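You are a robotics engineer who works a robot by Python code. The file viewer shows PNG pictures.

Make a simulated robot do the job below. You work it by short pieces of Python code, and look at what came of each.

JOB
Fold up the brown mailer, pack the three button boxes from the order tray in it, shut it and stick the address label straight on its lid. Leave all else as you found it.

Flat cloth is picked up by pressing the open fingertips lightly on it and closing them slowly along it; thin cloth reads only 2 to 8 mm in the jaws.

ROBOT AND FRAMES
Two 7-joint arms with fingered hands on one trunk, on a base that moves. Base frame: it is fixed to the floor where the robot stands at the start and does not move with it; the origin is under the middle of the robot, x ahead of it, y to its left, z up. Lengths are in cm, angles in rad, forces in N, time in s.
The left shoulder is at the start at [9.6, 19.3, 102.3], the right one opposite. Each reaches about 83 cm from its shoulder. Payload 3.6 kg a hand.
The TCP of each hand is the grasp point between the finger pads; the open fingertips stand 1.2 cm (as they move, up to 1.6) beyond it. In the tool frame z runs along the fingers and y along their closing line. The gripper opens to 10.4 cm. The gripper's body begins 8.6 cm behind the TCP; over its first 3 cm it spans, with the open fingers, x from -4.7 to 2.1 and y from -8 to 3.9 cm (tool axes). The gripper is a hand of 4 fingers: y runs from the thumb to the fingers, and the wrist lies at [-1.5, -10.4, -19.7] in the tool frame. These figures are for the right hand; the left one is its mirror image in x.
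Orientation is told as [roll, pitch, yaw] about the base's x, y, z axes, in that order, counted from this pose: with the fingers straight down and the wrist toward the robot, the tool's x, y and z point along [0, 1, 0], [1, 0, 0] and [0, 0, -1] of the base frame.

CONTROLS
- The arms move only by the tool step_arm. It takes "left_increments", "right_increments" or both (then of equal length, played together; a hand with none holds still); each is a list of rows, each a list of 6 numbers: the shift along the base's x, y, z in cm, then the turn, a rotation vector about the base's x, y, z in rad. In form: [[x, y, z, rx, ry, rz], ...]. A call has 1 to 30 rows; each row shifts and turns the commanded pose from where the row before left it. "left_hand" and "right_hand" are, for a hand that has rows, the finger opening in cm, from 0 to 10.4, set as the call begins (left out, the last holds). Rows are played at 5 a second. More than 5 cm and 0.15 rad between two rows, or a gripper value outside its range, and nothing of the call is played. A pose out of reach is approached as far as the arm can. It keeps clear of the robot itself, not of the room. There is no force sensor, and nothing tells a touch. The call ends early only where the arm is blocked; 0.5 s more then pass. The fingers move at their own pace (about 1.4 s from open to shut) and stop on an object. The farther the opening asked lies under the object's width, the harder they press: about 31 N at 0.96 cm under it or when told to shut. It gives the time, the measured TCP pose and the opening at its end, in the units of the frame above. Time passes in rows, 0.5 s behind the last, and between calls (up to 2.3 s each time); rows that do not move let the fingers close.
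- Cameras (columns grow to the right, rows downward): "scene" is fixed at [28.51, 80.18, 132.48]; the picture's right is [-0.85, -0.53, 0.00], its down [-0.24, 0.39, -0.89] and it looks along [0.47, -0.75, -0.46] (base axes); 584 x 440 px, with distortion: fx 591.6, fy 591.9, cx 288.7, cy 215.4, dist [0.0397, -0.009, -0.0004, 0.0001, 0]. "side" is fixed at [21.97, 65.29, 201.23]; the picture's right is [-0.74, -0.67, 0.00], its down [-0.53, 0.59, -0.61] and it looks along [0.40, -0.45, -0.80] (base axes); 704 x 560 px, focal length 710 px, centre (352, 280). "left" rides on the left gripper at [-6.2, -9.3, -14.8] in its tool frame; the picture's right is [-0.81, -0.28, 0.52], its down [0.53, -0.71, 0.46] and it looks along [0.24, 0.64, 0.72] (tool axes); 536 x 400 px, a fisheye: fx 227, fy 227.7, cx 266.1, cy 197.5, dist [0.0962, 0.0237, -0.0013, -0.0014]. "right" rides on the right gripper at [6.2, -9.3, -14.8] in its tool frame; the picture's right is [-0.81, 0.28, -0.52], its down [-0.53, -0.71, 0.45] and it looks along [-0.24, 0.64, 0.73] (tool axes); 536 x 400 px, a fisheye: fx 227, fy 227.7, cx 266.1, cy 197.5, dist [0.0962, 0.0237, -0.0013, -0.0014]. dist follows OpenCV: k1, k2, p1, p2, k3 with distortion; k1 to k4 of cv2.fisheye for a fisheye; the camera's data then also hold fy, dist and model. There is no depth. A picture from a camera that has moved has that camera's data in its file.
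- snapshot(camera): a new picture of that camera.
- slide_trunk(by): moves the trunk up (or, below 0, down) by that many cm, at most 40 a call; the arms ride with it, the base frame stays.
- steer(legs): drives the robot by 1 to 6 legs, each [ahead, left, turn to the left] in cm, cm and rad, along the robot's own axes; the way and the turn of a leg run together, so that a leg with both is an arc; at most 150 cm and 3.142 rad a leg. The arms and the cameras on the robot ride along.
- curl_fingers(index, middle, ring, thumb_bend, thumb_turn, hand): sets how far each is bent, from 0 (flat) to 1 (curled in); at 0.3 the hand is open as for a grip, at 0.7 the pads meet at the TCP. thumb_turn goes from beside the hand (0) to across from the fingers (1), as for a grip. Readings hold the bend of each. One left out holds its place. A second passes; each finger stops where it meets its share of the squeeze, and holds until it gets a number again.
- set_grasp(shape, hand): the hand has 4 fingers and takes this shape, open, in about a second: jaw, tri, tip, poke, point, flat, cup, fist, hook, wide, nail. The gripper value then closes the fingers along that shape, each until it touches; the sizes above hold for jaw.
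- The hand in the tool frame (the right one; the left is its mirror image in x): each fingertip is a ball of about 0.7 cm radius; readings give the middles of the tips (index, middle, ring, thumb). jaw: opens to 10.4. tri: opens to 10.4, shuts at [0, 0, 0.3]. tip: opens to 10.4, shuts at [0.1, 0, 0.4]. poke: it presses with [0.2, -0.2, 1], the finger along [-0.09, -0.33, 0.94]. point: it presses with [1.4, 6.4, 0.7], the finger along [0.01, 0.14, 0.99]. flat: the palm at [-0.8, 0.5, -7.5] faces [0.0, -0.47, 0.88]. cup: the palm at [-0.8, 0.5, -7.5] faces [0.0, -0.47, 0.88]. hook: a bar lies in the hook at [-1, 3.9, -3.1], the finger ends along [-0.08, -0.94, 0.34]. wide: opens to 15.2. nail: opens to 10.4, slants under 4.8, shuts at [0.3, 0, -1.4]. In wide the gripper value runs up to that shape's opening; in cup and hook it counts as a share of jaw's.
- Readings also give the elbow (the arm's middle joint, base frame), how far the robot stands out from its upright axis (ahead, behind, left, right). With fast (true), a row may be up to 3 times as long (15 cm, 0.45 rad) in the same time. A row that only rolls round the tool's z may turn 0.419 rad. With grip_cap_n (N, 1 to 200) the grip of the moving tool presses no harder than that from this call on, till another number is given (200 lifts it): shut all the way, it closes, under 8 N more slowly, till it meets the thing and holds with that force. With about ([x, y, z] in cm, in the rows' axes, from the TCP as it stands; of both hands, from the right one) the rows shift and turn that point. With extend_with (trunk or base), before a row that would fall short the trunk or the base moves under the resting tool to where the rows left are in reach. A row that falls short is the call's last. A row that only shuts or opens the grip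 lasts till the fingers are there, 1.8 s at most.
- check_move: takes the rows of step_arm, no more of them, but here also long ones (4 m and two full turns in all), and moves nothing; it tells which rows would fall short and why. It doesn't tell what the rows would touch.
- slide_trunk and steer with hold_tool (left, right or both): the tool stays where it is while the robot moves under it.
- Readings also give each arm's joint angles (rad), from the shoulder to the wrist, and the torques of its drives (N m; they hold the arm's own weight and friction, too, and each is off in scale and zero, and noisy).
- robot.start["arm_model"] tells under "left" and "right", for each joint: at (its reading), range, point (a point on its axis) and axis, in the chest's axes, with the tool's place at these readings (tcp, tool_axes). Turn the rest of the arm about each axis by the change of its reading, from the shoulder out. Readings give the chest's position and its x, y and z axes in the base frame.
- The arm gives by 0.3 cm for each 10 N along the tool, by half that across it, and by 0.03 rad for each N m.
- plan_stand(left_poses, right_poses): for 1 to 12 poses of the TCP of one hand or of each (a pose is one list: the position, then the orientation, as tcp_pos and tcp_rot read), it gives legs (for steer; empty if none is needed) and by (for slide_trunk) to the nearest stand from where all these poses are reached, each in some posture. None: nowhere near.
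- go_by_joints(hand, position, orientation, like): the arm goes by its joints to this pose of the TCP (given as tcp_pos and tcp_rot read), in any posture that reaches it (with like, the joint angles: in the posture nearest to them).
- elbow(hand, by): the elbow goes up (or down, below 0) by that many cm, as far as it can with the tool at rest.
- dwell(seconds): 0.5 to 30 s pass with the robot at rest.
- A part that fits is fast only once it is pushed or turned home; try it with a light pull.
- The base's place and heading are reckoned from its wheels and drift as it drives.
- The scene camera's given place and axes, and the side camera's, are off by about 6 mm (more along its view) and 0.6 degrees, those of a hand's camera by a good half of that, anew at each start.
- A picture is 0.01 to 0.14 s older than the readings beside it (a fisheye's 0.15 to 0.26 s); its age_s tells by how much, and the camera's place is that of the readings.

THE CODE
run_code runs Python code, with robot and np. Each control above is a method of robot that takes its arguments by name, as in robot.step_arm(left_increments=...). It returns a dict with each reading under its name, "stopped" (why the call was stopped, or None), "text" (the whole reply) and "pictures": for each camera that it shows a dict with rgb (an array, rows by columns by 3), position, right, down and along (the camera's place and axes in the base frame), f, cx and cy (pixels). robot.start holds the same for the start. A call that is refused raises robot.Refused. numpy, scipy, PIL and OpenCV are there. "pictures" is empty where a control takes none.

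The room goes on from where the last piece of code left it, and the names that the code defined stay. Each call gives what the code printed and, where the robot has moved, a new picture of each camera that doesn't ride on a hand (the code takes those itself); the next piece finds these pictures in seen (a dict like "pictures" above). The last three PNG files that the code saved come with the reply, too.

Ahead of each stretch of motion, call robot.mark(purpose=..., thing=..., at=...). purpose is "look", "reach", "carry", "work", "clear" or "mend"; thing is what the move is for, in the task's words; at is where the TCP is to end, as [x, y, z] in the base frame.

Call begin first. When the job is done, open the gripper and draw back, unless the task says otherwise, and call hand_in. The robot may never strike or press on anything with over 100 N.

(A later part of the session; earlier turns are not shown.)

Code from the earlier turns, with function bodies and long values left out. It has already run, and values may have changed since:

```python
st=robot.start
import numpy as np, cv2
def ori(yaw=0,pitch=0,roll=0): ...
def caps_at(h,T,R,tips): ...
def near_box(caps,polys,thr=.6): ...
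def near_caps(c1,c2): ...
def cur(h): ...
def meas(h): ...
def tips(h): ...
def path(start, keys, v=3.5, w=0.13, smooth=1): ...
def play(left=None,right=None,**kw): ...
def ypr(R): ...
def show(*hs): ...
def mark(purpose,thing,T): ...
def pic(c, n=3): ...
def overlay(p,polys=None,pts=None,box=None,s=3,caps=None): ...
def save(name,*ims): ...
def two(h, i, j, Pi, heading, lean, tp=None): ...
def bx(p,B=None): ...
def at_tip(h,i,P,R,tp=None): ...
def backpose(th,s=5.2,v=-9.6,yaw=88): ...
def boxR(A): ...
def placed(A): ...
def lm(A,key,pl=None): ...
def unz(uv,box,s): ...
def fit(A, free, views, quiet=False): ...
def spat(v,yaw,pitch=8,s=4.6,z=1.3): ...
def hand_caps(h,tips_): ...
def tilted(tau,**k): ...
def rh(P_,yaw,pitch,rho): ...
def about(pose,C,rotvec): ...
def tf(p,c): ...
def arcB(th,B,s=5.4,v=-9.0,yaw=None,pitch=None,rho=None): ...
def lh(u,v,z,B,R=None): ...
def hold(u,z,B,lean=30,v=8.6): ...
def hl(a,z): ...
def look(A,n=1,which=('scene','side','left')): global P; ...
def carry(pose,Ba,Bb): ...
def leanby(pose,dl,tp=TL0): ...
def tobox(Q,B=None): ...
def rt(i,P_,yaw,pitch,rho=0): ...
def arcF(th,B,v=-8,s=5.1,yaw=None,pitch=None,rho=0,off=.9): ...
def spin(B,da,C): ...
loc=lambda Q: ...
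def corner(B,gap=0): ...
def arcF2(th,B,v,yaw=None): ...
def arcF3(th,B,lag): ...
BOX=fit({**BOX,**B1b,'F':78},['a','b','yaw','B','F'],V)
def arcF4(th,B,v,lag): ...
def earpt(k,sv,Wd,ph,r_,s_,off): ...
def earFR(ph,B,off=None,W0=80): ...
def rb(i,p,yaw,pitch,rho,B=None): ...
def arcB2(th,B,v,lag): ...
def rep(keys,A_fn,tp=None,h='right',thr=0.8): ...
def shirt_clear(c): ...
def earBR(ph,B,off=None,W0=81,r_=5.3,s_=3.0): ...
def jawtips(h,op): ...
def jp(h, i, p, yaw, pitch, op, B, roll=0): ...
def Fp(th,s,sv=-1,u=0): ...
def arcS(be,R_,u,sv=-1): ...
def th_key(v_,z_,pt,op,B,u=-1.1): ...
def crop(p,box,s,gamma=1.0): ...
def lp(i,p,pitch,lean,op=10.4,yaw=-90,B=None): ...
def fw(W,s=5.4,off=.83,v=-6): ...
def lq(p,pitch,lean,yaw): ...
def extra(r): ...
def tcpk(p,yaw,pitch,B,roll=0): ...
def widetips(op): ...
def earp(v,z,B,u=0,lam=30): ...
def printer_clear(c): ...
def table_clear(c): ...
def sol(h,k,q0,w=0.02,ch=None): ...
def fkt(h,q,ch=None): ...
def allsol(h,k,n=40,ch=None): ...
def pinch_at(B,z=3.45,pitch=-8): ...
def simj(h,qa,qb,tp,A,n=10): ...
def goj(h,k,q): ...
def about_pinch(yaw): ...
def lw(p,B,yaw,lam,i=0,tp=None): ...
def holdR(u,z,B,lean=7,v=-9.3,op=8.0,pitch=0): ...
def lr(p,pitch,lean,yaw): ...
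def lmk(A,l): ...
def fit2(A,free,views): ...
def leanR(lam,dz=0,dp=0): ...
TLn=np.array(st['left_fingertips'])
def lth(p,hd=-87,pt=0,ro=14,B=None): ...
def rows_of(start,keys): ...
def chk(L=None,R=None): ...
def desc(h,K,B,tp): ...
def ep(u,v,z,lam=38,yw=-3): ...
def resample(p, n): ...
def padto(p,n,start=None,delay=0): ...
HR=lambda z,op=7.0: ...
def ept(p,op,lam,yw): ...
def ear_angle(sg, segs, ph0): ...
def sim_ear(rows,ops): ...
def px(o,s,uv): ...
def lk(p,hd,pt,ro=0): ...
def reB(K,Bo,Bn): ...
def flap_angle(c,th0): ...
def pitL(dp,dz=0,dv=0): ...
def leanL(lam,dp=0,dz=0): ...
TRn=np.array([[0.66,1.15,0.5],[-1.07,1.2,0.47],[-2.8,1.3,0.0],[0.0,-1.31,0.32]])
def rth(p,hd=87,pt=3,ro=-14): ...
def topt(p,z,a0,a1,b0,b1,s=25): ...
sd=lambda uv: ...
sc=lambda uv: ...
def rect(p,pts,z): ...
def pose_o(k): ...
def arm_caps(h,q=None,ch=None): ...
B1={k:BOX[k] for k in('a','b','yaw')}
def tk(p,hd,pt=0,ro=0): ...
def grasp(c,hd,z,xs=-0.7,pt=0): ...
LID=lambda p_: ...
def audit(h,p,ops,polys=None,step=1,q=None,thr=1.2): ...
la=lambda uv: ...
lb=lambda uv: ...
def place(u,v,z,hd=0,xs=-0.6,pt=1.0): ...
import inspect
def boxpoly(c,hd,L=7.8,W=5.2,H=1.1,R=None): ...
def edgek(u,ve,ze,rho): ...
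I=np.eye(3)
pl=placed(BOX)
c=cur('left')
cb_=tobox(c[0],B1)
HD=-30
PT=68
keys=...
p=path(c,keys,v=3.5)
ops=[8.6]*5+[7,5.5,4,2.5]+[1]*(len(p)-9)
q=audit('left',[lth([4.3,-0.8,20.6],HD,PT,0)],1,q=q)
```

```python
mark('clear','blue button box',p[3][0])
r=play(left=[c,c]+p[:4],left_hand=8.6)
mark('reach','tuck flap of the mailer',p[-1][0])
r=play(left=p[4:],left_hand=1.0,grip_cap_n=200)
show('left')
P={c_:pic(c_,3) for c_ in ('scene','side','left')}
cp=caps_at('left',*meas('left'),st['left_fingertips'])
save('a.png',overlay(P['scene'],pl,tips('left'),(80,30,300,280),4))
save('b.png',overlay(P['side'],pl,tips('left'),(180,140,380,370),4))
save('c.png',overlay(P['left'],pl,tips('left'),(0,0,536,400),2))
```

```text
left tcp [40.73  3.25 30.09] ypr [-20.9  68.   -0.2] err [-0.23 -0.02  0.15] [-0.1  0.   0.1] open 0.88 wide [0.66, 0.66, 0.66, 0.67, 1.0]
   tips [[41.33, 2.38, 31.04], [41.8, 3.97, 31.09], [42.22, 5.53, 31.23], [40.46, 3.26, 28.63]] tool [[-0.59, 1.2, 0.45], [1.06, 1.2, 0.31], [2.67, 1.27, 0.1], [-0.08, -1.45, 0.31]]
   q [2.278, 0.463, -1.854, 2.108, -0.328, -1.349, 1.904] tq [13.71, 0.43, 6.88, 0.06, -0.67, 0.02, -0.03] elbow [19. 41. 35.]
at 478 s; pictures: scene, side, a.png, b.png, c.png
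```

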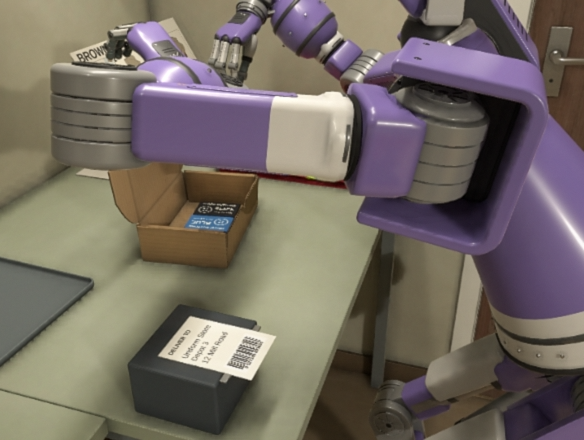

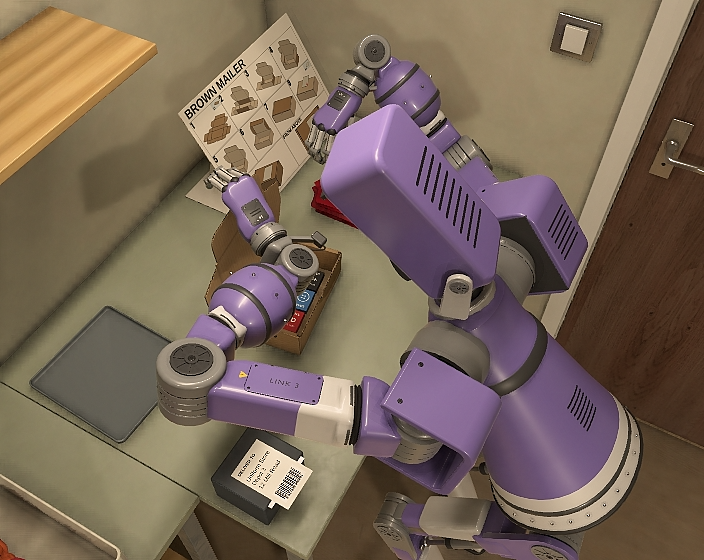

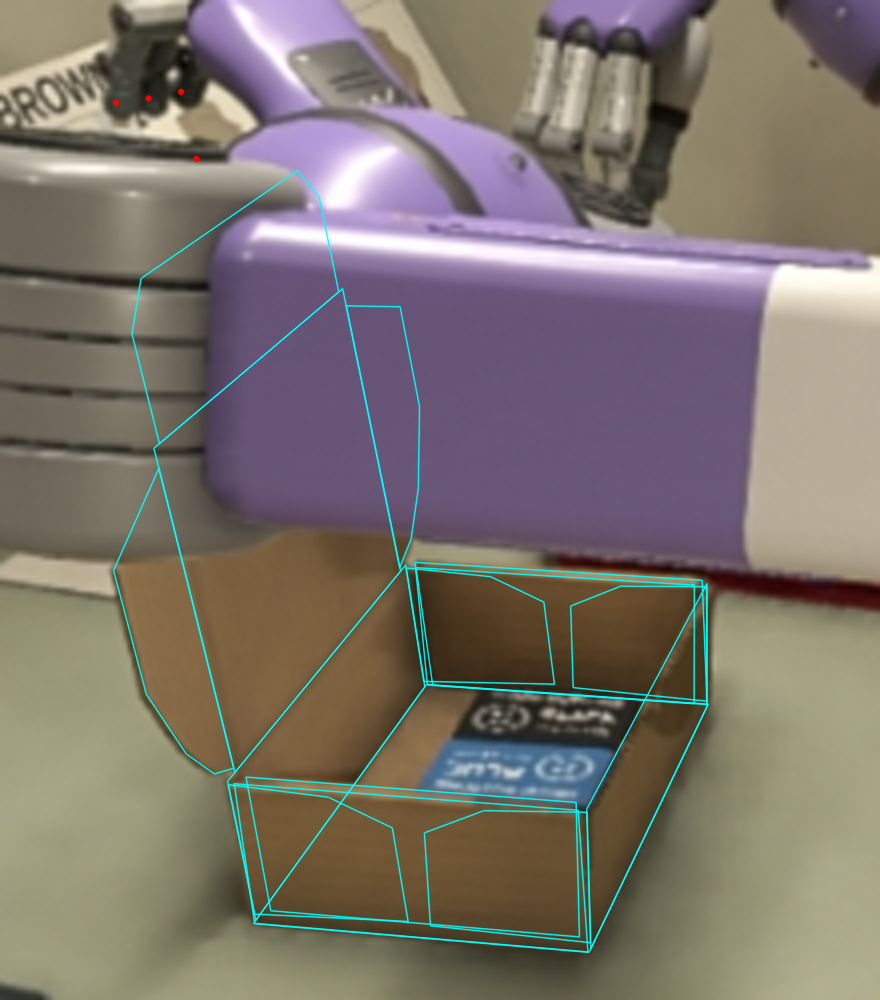

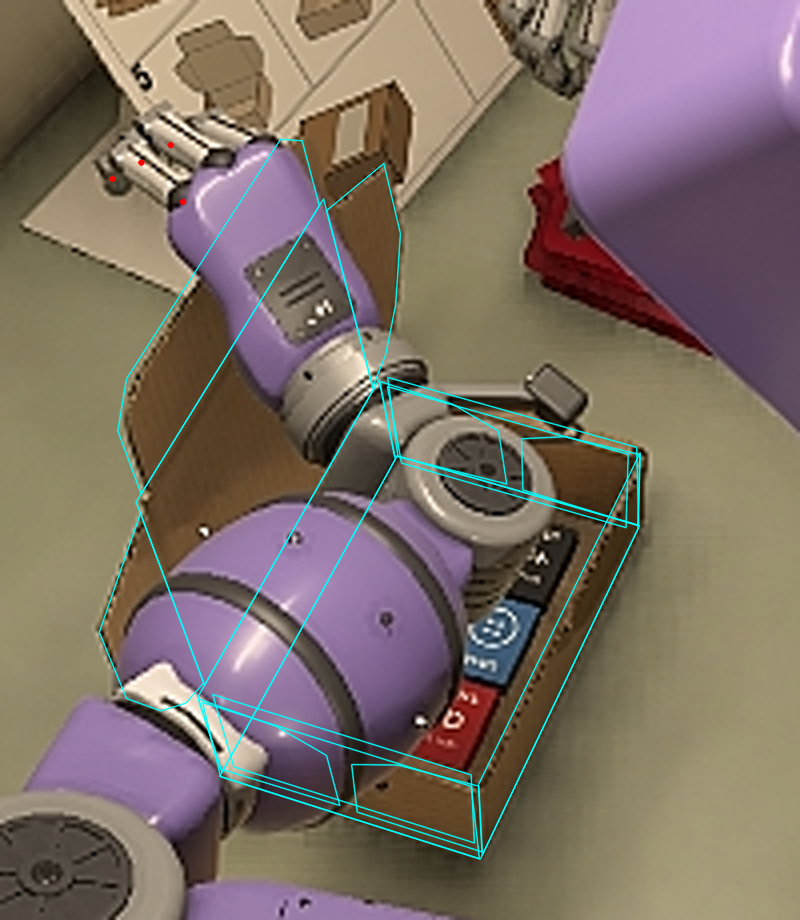

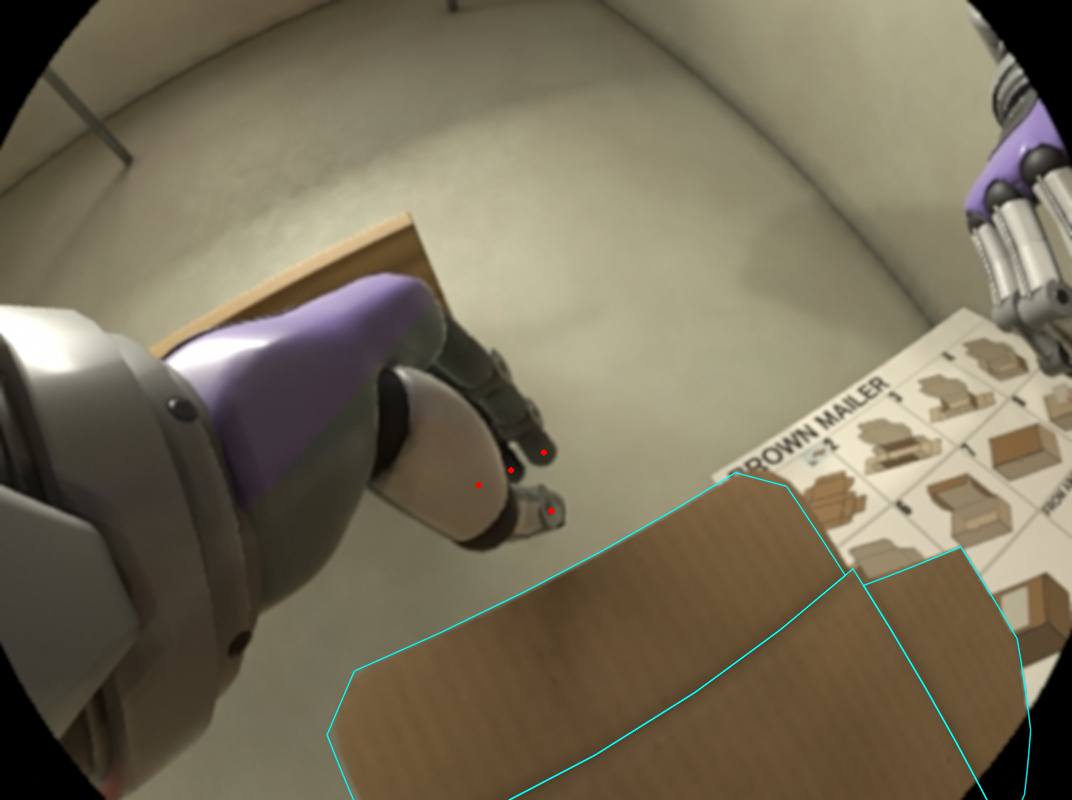

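```python
CP=np.array([-0.1,-3.2,-2.8])
def cpk(u,z,v=0.0,pt=76,hd=-30):
    R=ori(hd+B1['yaw'],pt,0); return bx([u+0.15,v,z-0.1],B1)-R@CP,R
T,R=meas('left'); print(tobox(T+R@CP,B1))
keys=[cpk(9.7,27.3)+(1.2,),cpk(9.2,26.35)+(0.6,),cpk(8.42,25.95)+(0.6,),cpk(5.87,25.16)+(0.8,)]
p=path(cur('left'),keys,smooth=0); print(len(p))
p2=path(p[-1],[cpk(4.17,23.98),cpk(3.0,22.07),cpk(2.67,20.42)],v=1.0,smooth=0)
q=audit('left',p+p2,1,step=3); print(chk(p+p2,None))
mark('work','tuck flap of the mailer',p2[-1][0])
r=play(left=p); show('left')
P={c_:pic(c_,2) for c_ in ('scene','side','left')}
A=dict(BOX); A.update(lid=-5,tuck=45); pa=placed(A)
save('a.png',overlay(P['scene'],pa,tips('left'),(80,30,300,280),4))
save('b.png',overlay(P['side'],pa,tips('left'),(180,140,380,370),4))
save('c.png',overlay(P['left'],pa,tips('left'),(0,0,536,400),2))
```

```text
[ 7.53398945  0.93150753 28.17348701]
10
0 [41.9  3.  29.8] {} (17.3, 'bulge') elb [20. 40. 34.] [ 2.24  0.44 -1.88  2.04 -0.44 -1.35  1.95] 0.0
3 [42.4  2.7 28.7] {('thumb2', 'tuck'): 0.5} (15.6, 'bulge') elb [20. 39. 32.] [ 2.19  0.41 -1.91  1.98 -0.57 -1.38  2.  ] 0.0
6 [41.   2.5 28.1] {('thumb2', 'tuck'): -0.3} (15.1, 'bulge') elb [20. 39. 32.] [ 2.18  0.41 -1.91  2.02 -0.58 -1.42  1.98] 0.0
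9 [39.1  2.2 27.5] {('thumb2', 'tuck'): -0.5} (14.7, 'bulge') elb [20. 39. 31.] [ 2.16  0.4  -1.92  2.08 -0.6  -1.48  1.95] 0.0
12 [37.4  1.9 26.3] {('middle2', 'tuck'): 0.4, ('ring2', 'tuck'): 0.4, ('thumb2', 'tuck'): 1.1} (13.9, 'bulge') elb [20. 38. 30.] [ 2.13  0.38 -1.94  2.11 -0.62 -1.54  1.93] 0.0
15 [36.3  1.8 24.4] {('middle2', 'tuck'): 1.0, ('ring2', 'tuck'): 0.6} (12.7, 'bulge') elb [20. 38. 29.] [ 2.09  0.36 -1.97  2.12 -0.67 -1.59  1.93] 0.0
17 [35.9  1.7 22.7] {('middle2', 'tuck'): 1.1, ('ring2', 'tuck'): 0.8} (11.6, 'bulge') elb [20. 38. 28.] [ 2.06  0.35 -2.    2.11 -0.71 -1.61  1.94] 0.0
['every row is in reach']
left tcp [38.56  2.2  28.47] ypr [-21.3  76.    0.1] err [-0.53  0.    0.98] [ 0.  -0.   0.1] open 0.89 wide [0.66, 0.66, 0.66, 0.67, 1.0]
   tips [[39.02, 1.38, 29.53], [39.49, 2.97, 29.56], [39.9, 4.54, 29.68], [38.55, 2.12, 27.81]] tool [[-0.59, 1.2, 0.45], [1.06, 1.2, 0.31], [2.67, 1.27, 0.1], [-0.07, -0.64, 0.18]]
   q [2.161, 0.401, -1.918, 2.093, -0.588, -1.487, 1.943] tq [6.01, 0.8, 0.44, 1.06, 1.85, 0.99, -0.33] elbow [20. 39. 32.]
at 480 s; pictures: scene, side, a.png, b.png, c.png
```

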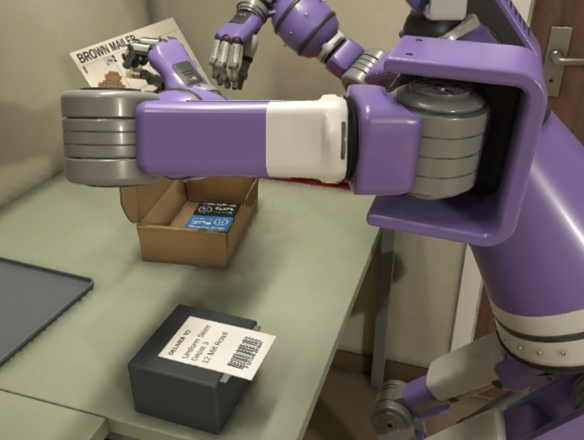

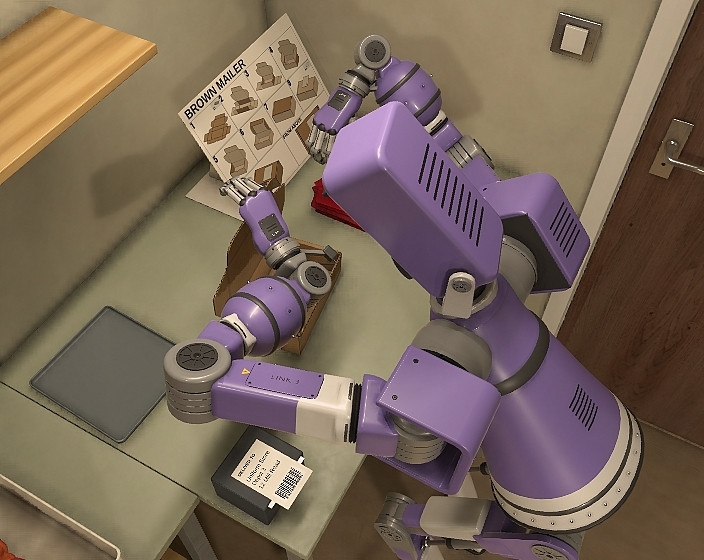

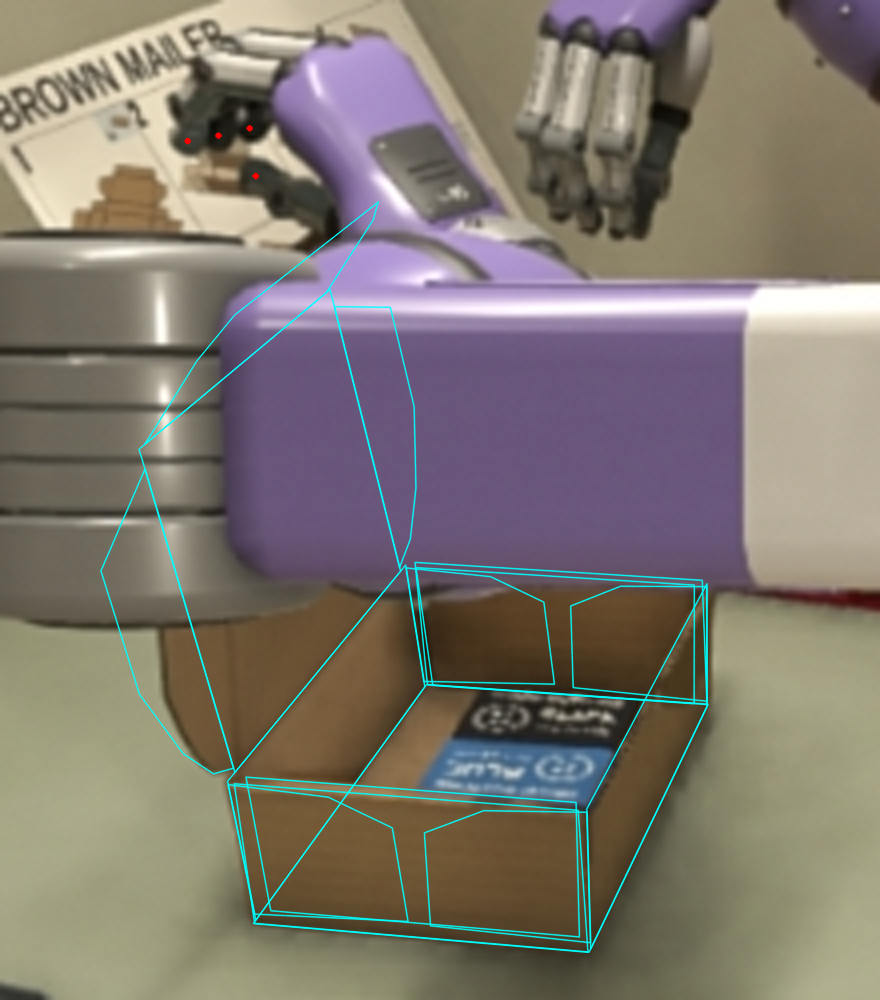

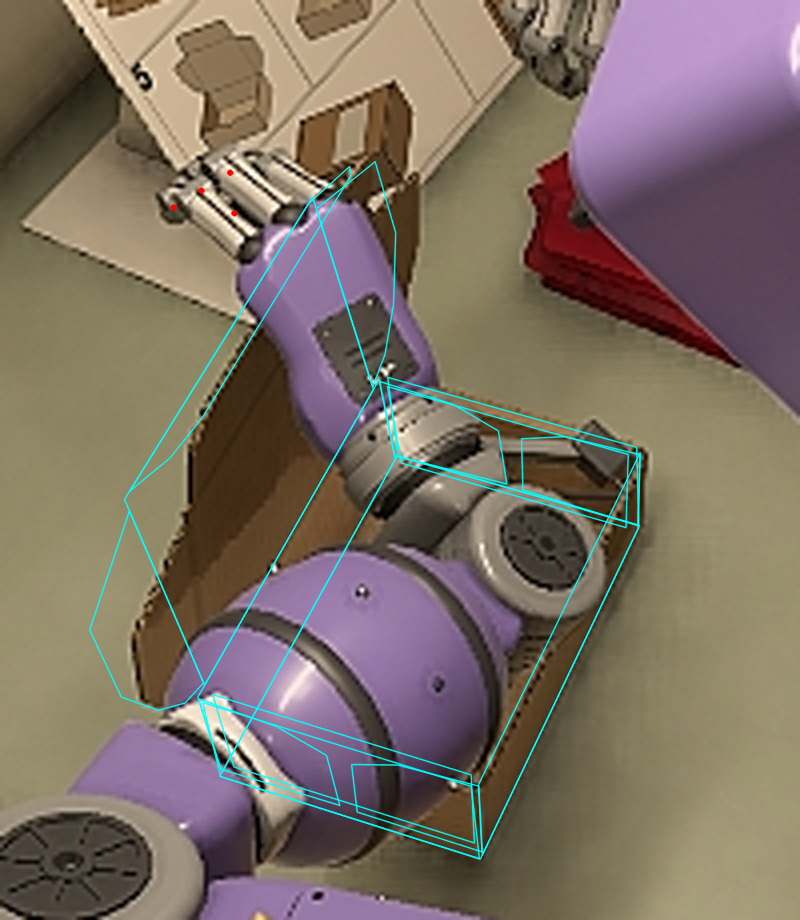

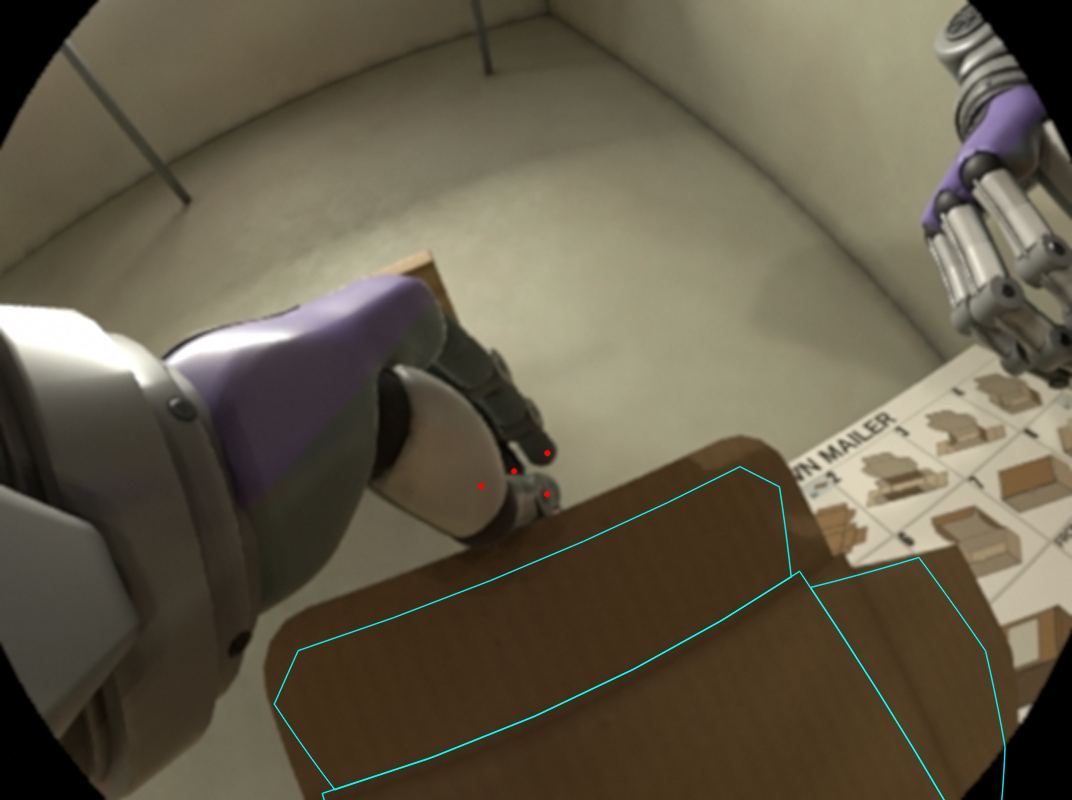

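```python
A=dict(BOX); A.update(lid=8,tuck=0); pa=placed(A)
Pj=dict(P)
Pl=dict(P['left']); Pl['rgb']=crop(P['left'],(0,0,536,400),1,0.5)
save('a.png',overlay(Pl,pa,tips('left'),(100,180,536,400),3))
save('b.png',overlay(P['side'],pa,tips('left'),(180,140,330,340),5))
save('c.png',crop(P['side'],(180,140,330,340),5,0.6))
```

```text
at 480 s; pictures: a.png, b.png, c.png
```

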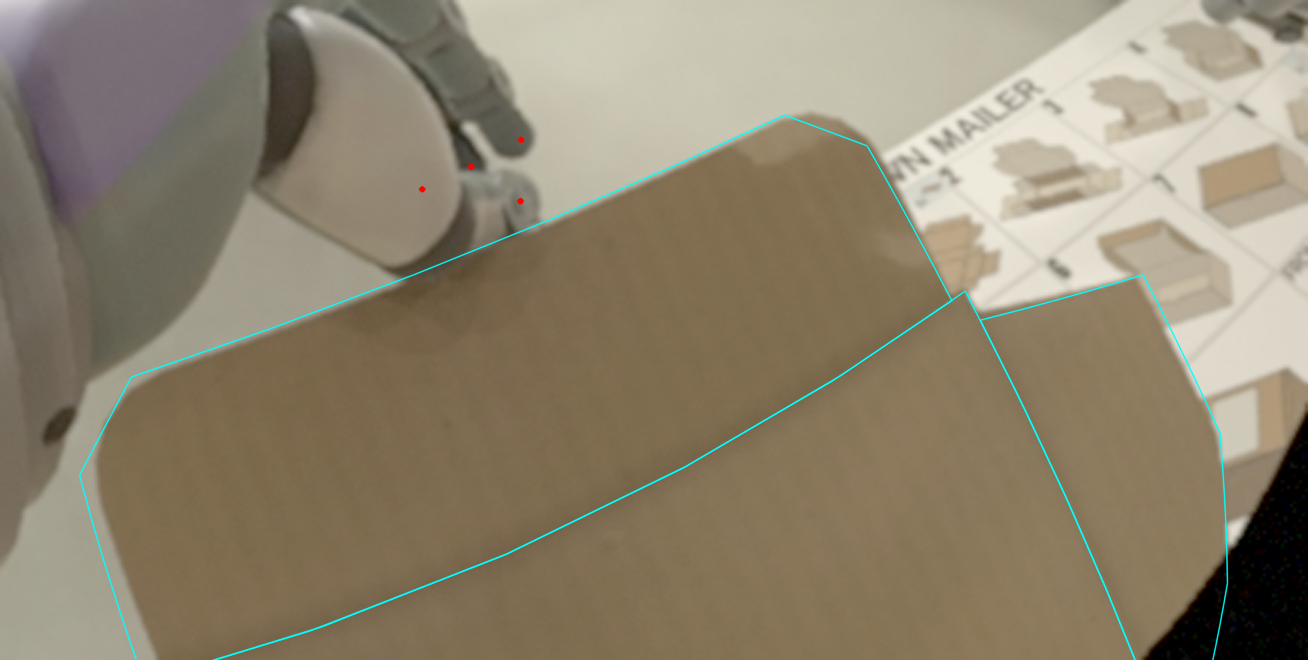

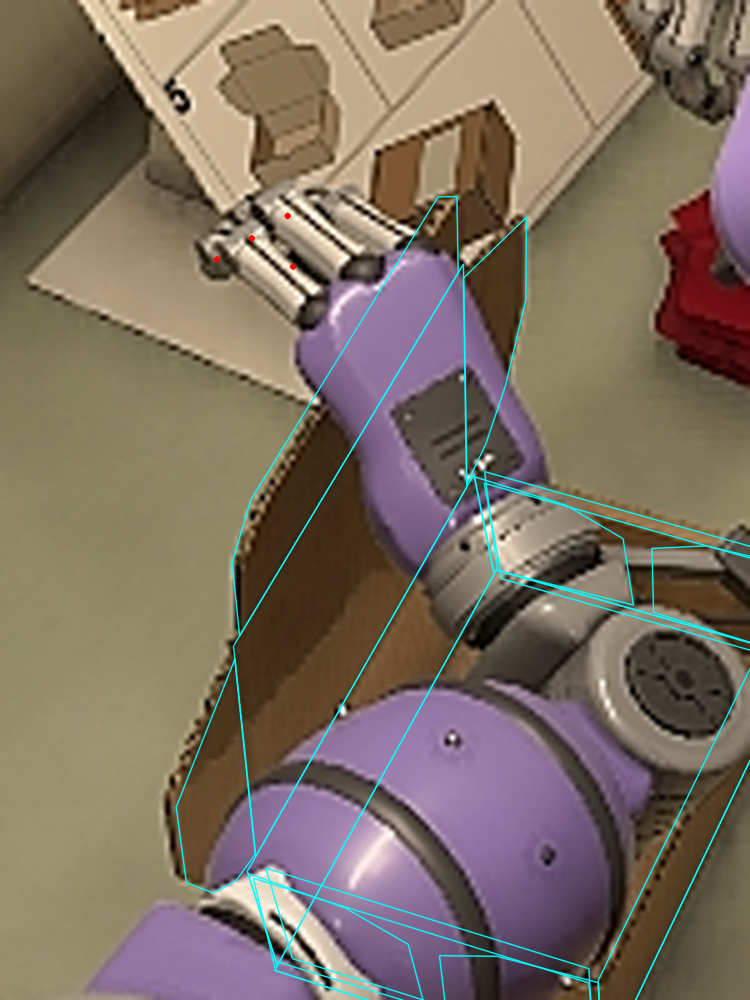

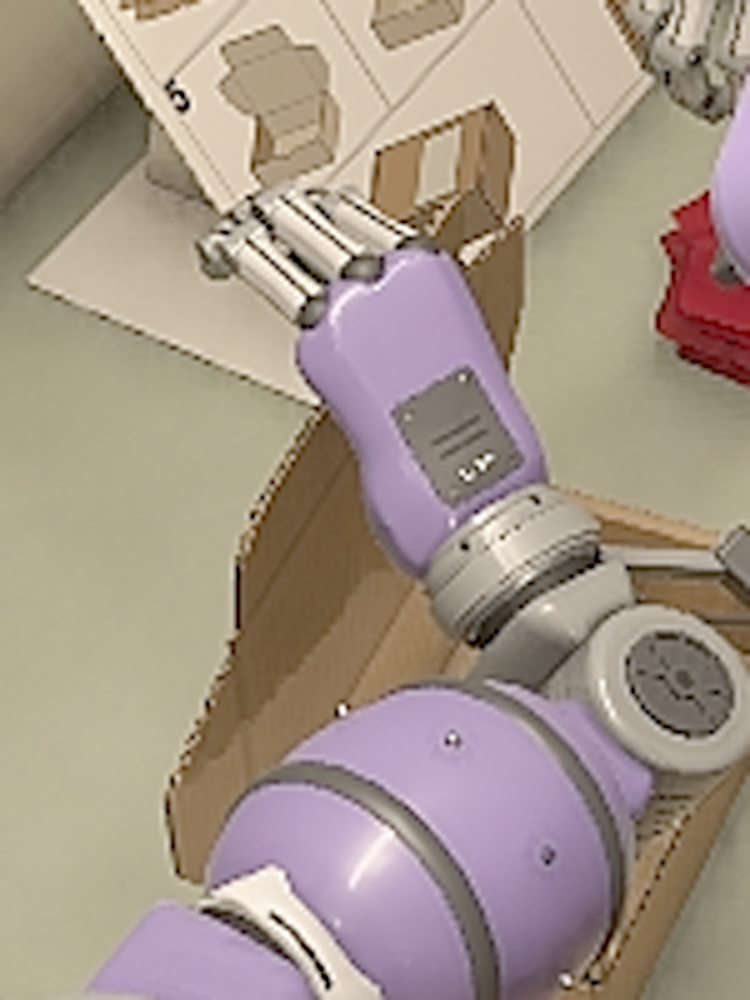

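```python
mark('mend','tuck flap of the mailer',cpk(6.0,27.6)[0])
p=path(cur('left'),[cpk(5.87,26.6)+(0.8,),cpk(6.0,27.8,pt=72)+(1.0,)],smooth=0)
r=play(left=p); show('left')
P={c_:pic(c_,2) for c_ in ('scene','side','left')}
A=dict(BOX); A.update(lid=0,tuck=0); pa=placed(A)
save('a.png',overlay(P['scene'],pa,tips('left'),(80,30,300,280),4))
save('b.png',overlay(P['side'],pa,tips('left'),(180,140,380,370),4))
save('c.png',overlay(P['left'],pa,tips('left'),(0,0,536,400),2))
```

```text
left tcp [39.29  2.13 29.9 ] ypr [-20.6  71.9  -0.6] err [-0.07 -0.02  0.02] [-0.1  0.2  0. ] open 1.27 wide [0.66, 0.66, 0.66, 0.63, 1.0]
   tips [[39.83, 1.29, 30.91], [40.3, 2.88, 30.94], [40.72, 4.45, 31.07], [39.07, 2.36, 27.67]] tool [[-0.59, 1.2, 0.45], [1.06, 1.2, 0.31], [2.67, 1.27, 0.1], [0.14, -2.21, 0.41]]
   q [2.225, 0.417, -1.871, 2.115, -0.44, -1.436, 1.913] tq [12.04, 0.52, 6.82, 0.33, -0.67, -0.08, -0.03] elbow [20. 39. 34.]
at 481 s; pictures: scene, side, a.png, b.png, c.png
```

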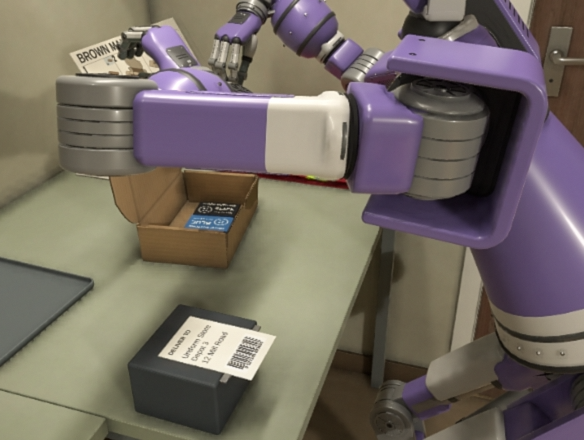

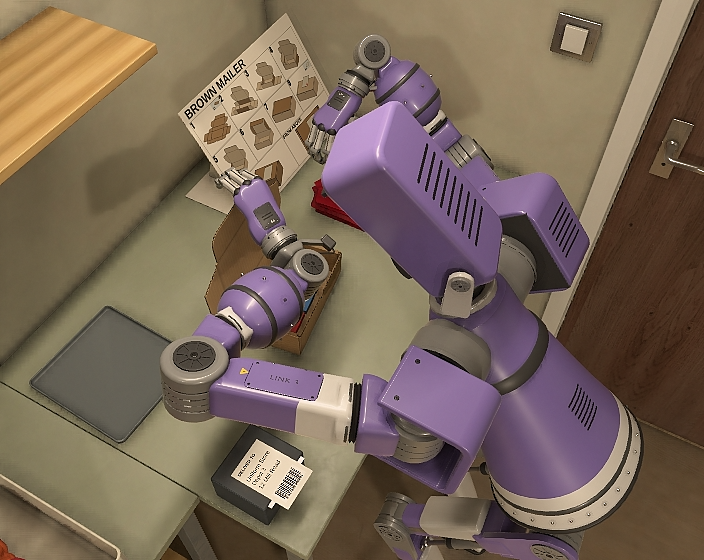

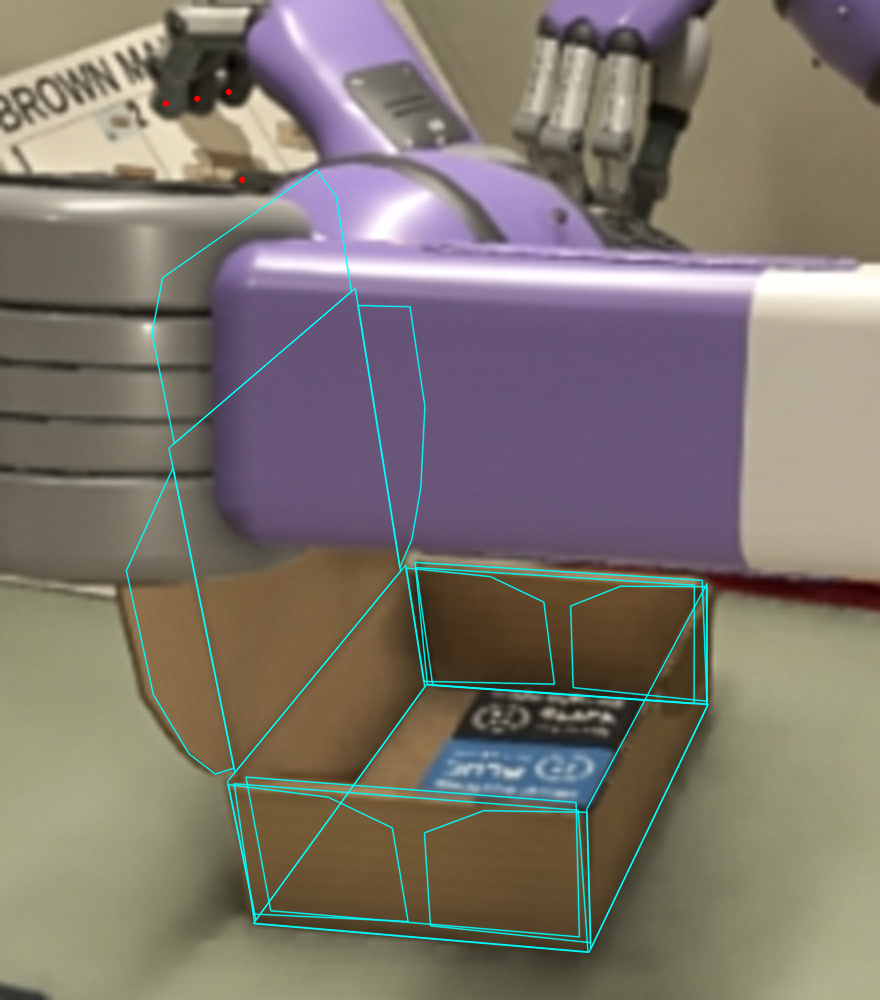

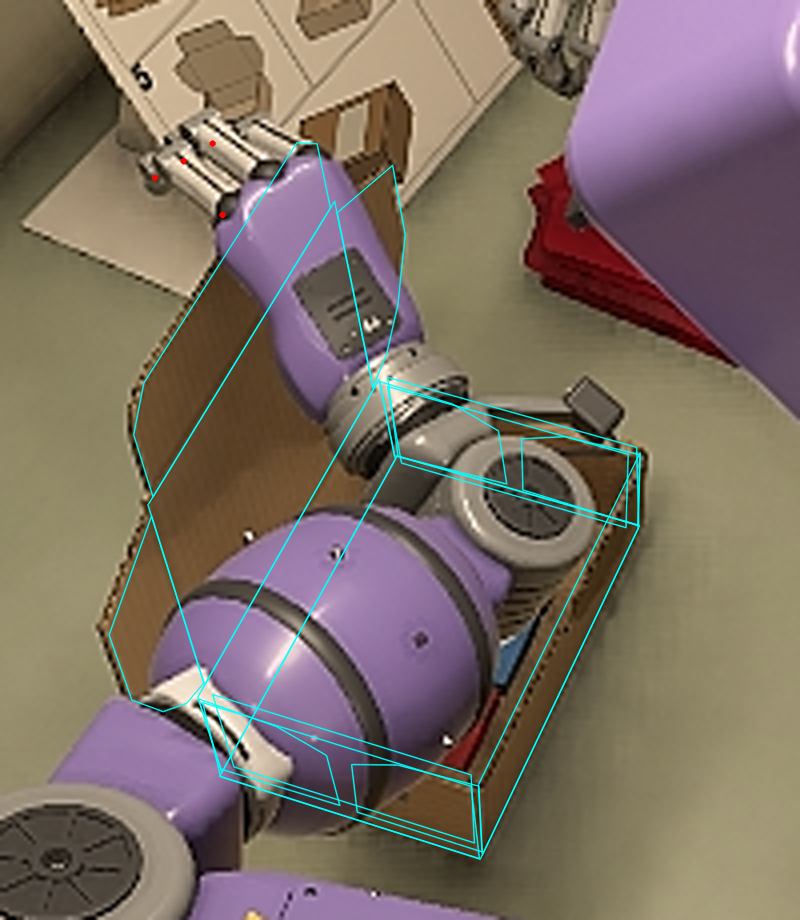

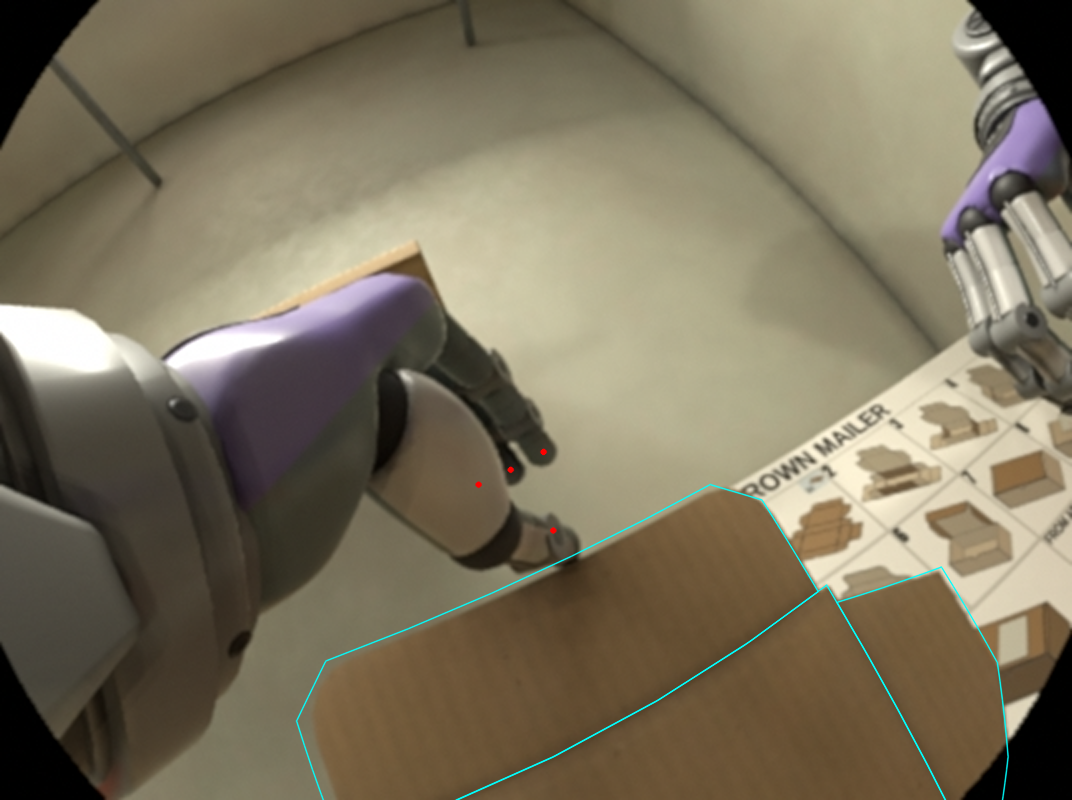

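```python
BOX['lid']=-1.7; pl=placed(BOX)
print(np.round(tobox(pl['tuck'][2],B1),2),np.round(tobox(pl['tuck'][0],B1),2))
CK=np.array([-0.6,5.0,-1.2])
def ckk(u,z,pt,v=-0.5,hd=-30):
    R=ori(hd+B1['yaw'],pt,0); return bx([u+0.12,v,z-0.1],B1)-R@CK,R
def thb(k,op=9): return np.round(tobox(k[0]+k[1]@jawtips('left',op)[3],B1),2),np.round(tobox(k[0]+k[1]@jawtips('left',op)[0],B1),2)
c=cur('left'); print(np.round(tobox(c[0],B1),2))
k1=tcpk([6.8,-1.2,29.6],-30,68,B1); k2=tcpk([8.2,-1.2,26.0],-30,62,B1); k3=ckk(9.85,27.0,60)
print(np.round(tobox(k3[0],B1),2),thb(k3))
pa_=path(c,[k1],v=1.5); pb_=path(k1,[k2+(1.3,),k3+(1.3,)]); print(len(pa_),len(pb_))
q=audit('left',pa_,1.0)
q=audit('left',pb_,[2,3.5,5,6.5,8]+[9]*10,q=q)
for a_ in ((9.15,26.4,68),(8.0,26.25,76),(6.8,25.85,84),(4.2,24.0,84),(3.0,22,80),(2.6,20.6,74)):
    k=ckk(*a_); print(a_,thb(k)); q=audit('left',[k],9,{n:pl[n] for n in ('F','oL','iL','lid','base','dL')},q=q); print('   ',table_clear(caps_at('left',k[0],k[1],jawtips('left',9))+arm_caps('left',q)))
```

```text
[ 9.12 -8.   26.42] [ 8.63 -9.7  20.54]
[ 9.36 -1.74 29.88]
[ 9.    0.75 21.97] (array([ 6.9 ,  1.97, 17.25]), array([11.24, -1.23, 26.28]))
4 9
0 [39.   2.2 29.8] {} (17.8, 'bulge') elb [20. 39. 34.] [ 2.23  0.42 -1.87  2.12 -0.43 -1.43  1.9 ] 0.0
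1 [38.1  2.2 29.7] {} (18.1, 'bulge') elb [20. 40. 34.] [ 2.24  0.42 -1.86  2.16 -0.39 -1.46  1.88] 0.0
2 [37.1  2.3 29.6] {} (18.4, 'bulge') elb [20. 40. 34.] [ 2.25  0.43 -1.85  2.2  -0.35 -1.48  1.86] 0.0
3 [36.8  2.3 29.6] {} (18.5, 'bulge') elb [20. 40. 35.] [ 2.25  0.43 -1.85  2.21 -0.33 -1.49  1.85] 0.0
0 [36.9  2.3 29.3] {} (18.4, 'bulge') elb [20. 40. 34.] [ 2.25  0.43 -1.85  2.21 -0.33 -1.48  1.86] 0.0
1 [37.2  2.4 28.4] {} (18.2, 'bulge') elb [20. 40. 34.] [ 2.24  0.43 -1.86  2.2  -0.32 -1.46  1.86] 0.0
2 [37.7  2.4 27.2] {} (17.8, 'bulge') elb [20. 40. 34.] [ 2.23  0.43 -1.86  2.19 -0.3  -1.44  1.86] 0.0
3 [38.1  2.6 26. ] {} (17.3, 'bulge') elb [20. 40. 34.] [ 2.22  0.44 -1.87  2.18 -0.28 -1.42  1.87] 0.0
4 [38.3  3.  25. ] {} (16.7, 'bulge') elb [19. 40. 33.] [ 2.21  0.45 -1.88  2.17 -0.29 -1.41  1.88] 0.0
5 [38.4  3.5 24. ] {('thumb2', 'lid'): 1.1} (15.9, 'bulge') elb [19. 41. 33.] [ 2.2   0.46 -1.9   2.17 -0.31 -1.4   1.89] 0.0
6 [38.5  4.  23. ] {('index2', 'tuck'): 1.0, ('thumb2', 'lid'): 0.9} (15.1, 'bulge') elb [19. 41. 32.] [ 2.18  0.48 -1.92  2.17 -0.33 -1.39  1.9 ] 0.0
7 [38.6  4.4 22.2] {('index2', 'tuck'): 0.5, ('thumb2', 'lid'): 0.7} (14.6, 'bulge') elb [19. 41. 32.] [ 2.17  0.49 -1.93  2.17 -0.35 -1.38  1.91] 0.0
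8 [38.6  4.6 22. ] {('index2', 'tuck'): 0.3, ('thumb2', 'lid'): 0.7} (14.4, 'bulge') elb [19. 42. 32.] [ 2.17  0.49 -1.93  2.17 -0.35 -1.38  1.91] 0.0
(9.15, 26.4, 68) (array([ 7.39,  1.28, 16.21]), array([10.6 , -1.27, 25.89]))
0 [38.6  4.2 21.2] {('thumb2', 'lid'): 0.1} (11.6, 'bulge') elb [19. 41. 29.] [ 2.09  0.46 -1.99  2.11 -0.58 -1.45  1.97] 0.0
    13.8
(8.0, 26.25, 76) (array([ 7.48,  0.56, 15.81]), array([ 9.49, -1.29, 25.96]))
0 [38.1  3.8 21. ] {('thumb2', 'lid'): -0.0} (9.5, 'bulge') elb [20. 39. 28.] [ 2.03  0.41 -2.03  2.04 -0.77 -1.53  2.02] 0.0
    10.5
(6.8, 25.85, 84) (array([ 7.54, -0.16, 15.35]), array([ 8.3 , -1.3 , 25.78]))
0 [37.6  3.3 20.7] {('thumb2', 'lid'): -0.1, ('wrist', 'F'): 0.8, ('wrist', 'oL'): 0.8, ('wrist', 'iL'): 1.0} (7.9, 'bulge') elb [20. 38. 26.] [ 1.97  0.36 -2.07  1.95 -0.95 -1.62  2.07] 0.0
    7.2
(4.2, 24.0, 84) (array([ 4.94, -0.16, 13.5 ]), array([ 5.7 , -1.3 , 23.93]))
0 [35.   2.9 18.8] {('wrist', 'F'): 0.5, ('wrist', 'oL'): 0.6, ('wrist', 'iL'): 1.0} (7.0, 'bulge') elb [20. 37. 24.] [ 1.92  0.34 -2.1   1.98 -0.99 -1.69  2.02] 0.0
    5.3
(3.0, 22, 80) (array([ 3.11,  0.2 , 11.5 ]), array([ 4.5 , -1.3 , 21.82]))
0 [33.5  2.9 16.8] {} (6.4, 'bulge') elb [19. 37. 23.] [ 1.89  0.34 -2.12  2.02 -0.97 -1.7   1.99] 0.0
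    4.7
(2.6, 20.6, 74) (array([ 1.77,  0.74, 10.2 ]), array([ 4.08, -1.29, 20.26]))
0 [32.6  3.  15.4] {} (6.5, 'bulge') elb [19. 38. 23.] [ 1.89  0.35 -2.11  2.09 -0.88 -1.69  1.95] 0.0
    5.6
at 481 s; pictures: none, as the robot has not moved
```

```python
CK=np.array([-0.6,4.8,-2.4])
k3=ckk(9.3,27.2,57)
print(np.round(tobox(k3[0],B1),2),thb(k3))
k1=tcpk([6.8,-1.0,29.6],-30,67,B1); k2=tcpk([8.3,-0.5,26.0],-30,60,B1)
pa_=path(c,[k1],v=1.5); pb_=path(k1,[k2+(1.3,),k3+(1.3,)]); print(len(pa_),len(pb_))
q=audit('left',pa_,1.0)
q=audit('left',pb_,[2,3.5,5,6.5,8]+[9]*10,q=q)
for a_ in ((9.1,26.25,61),(8.2,26.05,68),(7.0,25.8,76),(5.0,24.9,76),(3.9,23.8,76),(3.1,22.4,76)):
    k=ckk(*a_); print(a_,thb(k)); q=audit('left',[k],9,{n:pl[n] for n in ('F','oL','iL','lid','base','dL')},q=q,thr=3); print('   ',table_clear(caps_at('left',k[0],k[1],jawtips('left',9))+arm_caps('left',q)))
```

```text
[ 9.2   0.32 21.77] (array([ 6.88,  1.66, 17.19]), array([11.63, -1.77, 25.92]))
4 9
0 [39.   2.2 29.8] {} (17.8, 'bulge') elb [20. 39. 34.] [ 2.23  0.42 -1.87  2.12 -0.42 -1.43  1.9 ] 0.0
1 [38.   2.3 29.7] {} (18.2, 'bulge') elb [20. 40. 34.] [ 2.24  0.43 -1.86  2.17 -0.37 -1.45  1.88] 0.0
2 [37.1  2.5 29.6] {} (18.6, 'bulge') elb [20. 40. 35.] [ 2.26  0.43 -1.85  2.21 -0.32 -1.47  1.86] 0.0
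3 [36.7  2.5 29.6] {} (18.8, 'bulge') elb [19. 40. 35.] [ 2.26  0.44 -1.84  2.22 -0.31 -1.48  1.85] 0.0
0 [37.1  2.7 28.7] {} (18.5, 'bulge') elb [19. 40. 35.] [ 2.25  0.44 -1.85  2.22 -0.29 -1.46  1.85] 0.0
1 [37.4  2.9 27.8] {} (18.3, 'bulge') elb [19. 40. 34.] [ 2.25  0.45 -1.85  2.21 -0.27 -1.44  1.85] 0.0
2 [37.8  3.  26.9] {} (18.1, 'bulge') elb [19. 40. 34.] [ 2.25  0.46 -1.86  2.2  -0.25 -1.42  1.85] 0.0
3 [38.1  3.2 26. ] {} (17.7, 'bulge') elb [19. 41. 34.] [ 2.24  0.46 -1.86  2.19 -0.23 -1.4   1.86] 0.0
4 [38.3  3.5 24.9] {} (17.2, 'bulge') elb [19. 41. 34.] [ 2.23  0.47 -1.87  2.18 -0.24 -1.38  1.86] 0.0
5 [38.5  3.7 23.9] {('thumb2', 'lid'): 1.2} (16.5, 'bulge') elb [19. 41. 33.] [ 2.21  0.47 -1.89  2.18 -0.25 -1.37  1.87] 0.0
6 [38.7  3.9 22.8] {('index2', 'tuck'): 1.0, ('thumb2', 'lid'): 0.9} (15.9, 'bulge') elb [19. 41. 33.] [ 2.2   0.48 -1.9   2.17 -0.26 -1.36  1.88] 0.0
7 [38.8  4.1 22. ] {('index1', 'tuck'): 1.1, ('index2', 'tuck'): 0.5, ('thumb2', 'lid'): 0.7} (15.4, 'bulge') elb [19. 41. 32.] [ 2.19  0.48 -1.91  2.16 -0.27 -1.35  1.88] 0.0
8 [38.9  4.2 21.8] {('index1', 'tuck'): 0.9, ('index2', 'tuck'): 0.3, ('thumb2', 'lid'): 0.7} (15.2, 'bulge') elb [19. 41. 32.] [ 2.18  0.48 -1.91  2.16 -0.27 -1.35  1.89] 0.0
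(9.1, 26.25, 61) (array([ 7.29,  1.31, 16.03]), array([11.49, -1.81, 25.15]))
0 [39.   4.  20.8] {('thumb2', 'lid'): 0.2} (13.3, 'bulge') elb [19. 41. 31.] [ 2.13  0.46 -1.95  2.12 -0.41 -1.38  1.93] 0.0
    15.2
(8.2, 26.05, 68) (array([ 7.47,  0.68, 15.59]), array([10.68, -1.86, 25.28]))
0 [38.8  3.6 20.6] {('thumb2', 'lid'): -0.0} (11.3, 'bulge') elb [20. 40. 29.] [ 2.08  0.43 -1.99  2.08 -0.59 -1.45  1.97] 0.0
    13.1
(7.0, 25.8, 76) (array([ 7.53, -0.04, 15.26]), array([ 9.54, -1.9 , 25.42]))
0 [38.3  3.2 20.5] {('thumb2', 'lid'): -0.1} (9.4, 'bulge') elb [20. 39. 27.] [ 2.02  0.39 -2.03  2.02 -0.78 -1.53  2.02] 0.0
    9.9
(5.0, 24.9, 76) (array([ 5.53, -0.04, 14.36]), array([ 7.54, -1.9 , 24.52]))
0 [36.3  2.9 19.6] {('thumb2', 'lid'): 1.8} (8.9, 'bulge') elb [20. 38. 26.] [ 1.99  0.38 -2.05  2.05 -0.81 -1.59  1.99] 0.0
    9.0
(3.9, 23.8, 76) (array([ 4.43, -0.04, 13.26]), array([ 6.44, -1.9 , 23.42]))
0 [35.2  2.7 18.5] {('index2', 'lid'): 3.0, ('middle2', 'lid'): 2.4, ('ring2', 'lid'): 2.4, ('thumb2', 'lid'): 2.8, ('wrist', 'F'): 2.9} (8.2, 'bulge') elb [20. 38. 25.] [ 1.96  0.36 -2.06  2.06 -0.83 -1.63  1.98] 0.0
    7.9
(3.1, 22.4, 76) (array([ 3.63, -0.04, 11.86]), array([ 5.64, -1.9 , 22.02]))
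0 [34.4  2.6 17.1] {('index2', 'lid'): 2.7, ('middle2', 'lid'): 1.7, ('ring2', 'lid'): 1.5, ('wrist', 'F'): 2.5, ('wrist', 'oL'): 2.6, ('wrist', 'iL'): 2.9} (7.4, 'bulge') elb [20. 37. 24.] [ 1.93  0.35 -2.09  2.05 -0.87 -1.65  1.98] 0.0
    6.5
at 481 s; pictures: none, as the robot has not moved
```

```python
mark('reach','tuck flap of the mailer',k3[0])
r=play(left=pa_[:3])
r=play(left=pb_,left_hand=9.0); show('left')
P={c_:pic(c_,2) for c_ in ('scene','side','left')}
print(np.round([tobox(x,B1) for x in tips('left')],2))
save('a.png',overlay(P['scene'],pl,tips('left'),(80,30,300,280),4))
save('b.png',overlay(P['side'],pl,tips('left'),(180,140,380,370),4))
Pl=dict(P['left']); Pl['rgb']=crop(P['left'],(0,0,536,400),1,0.6)
save('c.png',overlay(Pl,pl,tips('left'),(100,100,436,400),3))
```

```text
left tcp [38.64  4.01 21.94] ypr [-21.5  57.2   0.1] err [-0.25 -0.16  0.17] [-0.  -0.2 -0.1] open 9.29 wide [0.36, 0.35, 0.36, 0.33, 0.98]
   tips [[41.31, 2.32, 26.1], [42.02, 3.84, 26.08], [42.25, 5.57, 26.33], [36.27, 4.89, 17.35]] tool [[-0.59, 5.18, 0.36], [1.08, 5.22, 0.46], [2.78, 5.2, -0.03], [-0.04, -5.23, 0.36]]
   q [2.171, 0.478, -1.908, 2.162, -0.281, -1.361, 1.878] tq [12.44, 0.17, 6.86, 0.7, -0.61, -0.06, 0.09] elbow [19. 41. 32.]
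[[11.31 -1.87 26.1 ]
 [12.24 -0.48 26.08]
 [12.73  1.2  26.33]
 [ 6.72  1.44 17.35]]
at 485 s; pictures: scene, side, a.png, b.png, c.png
```

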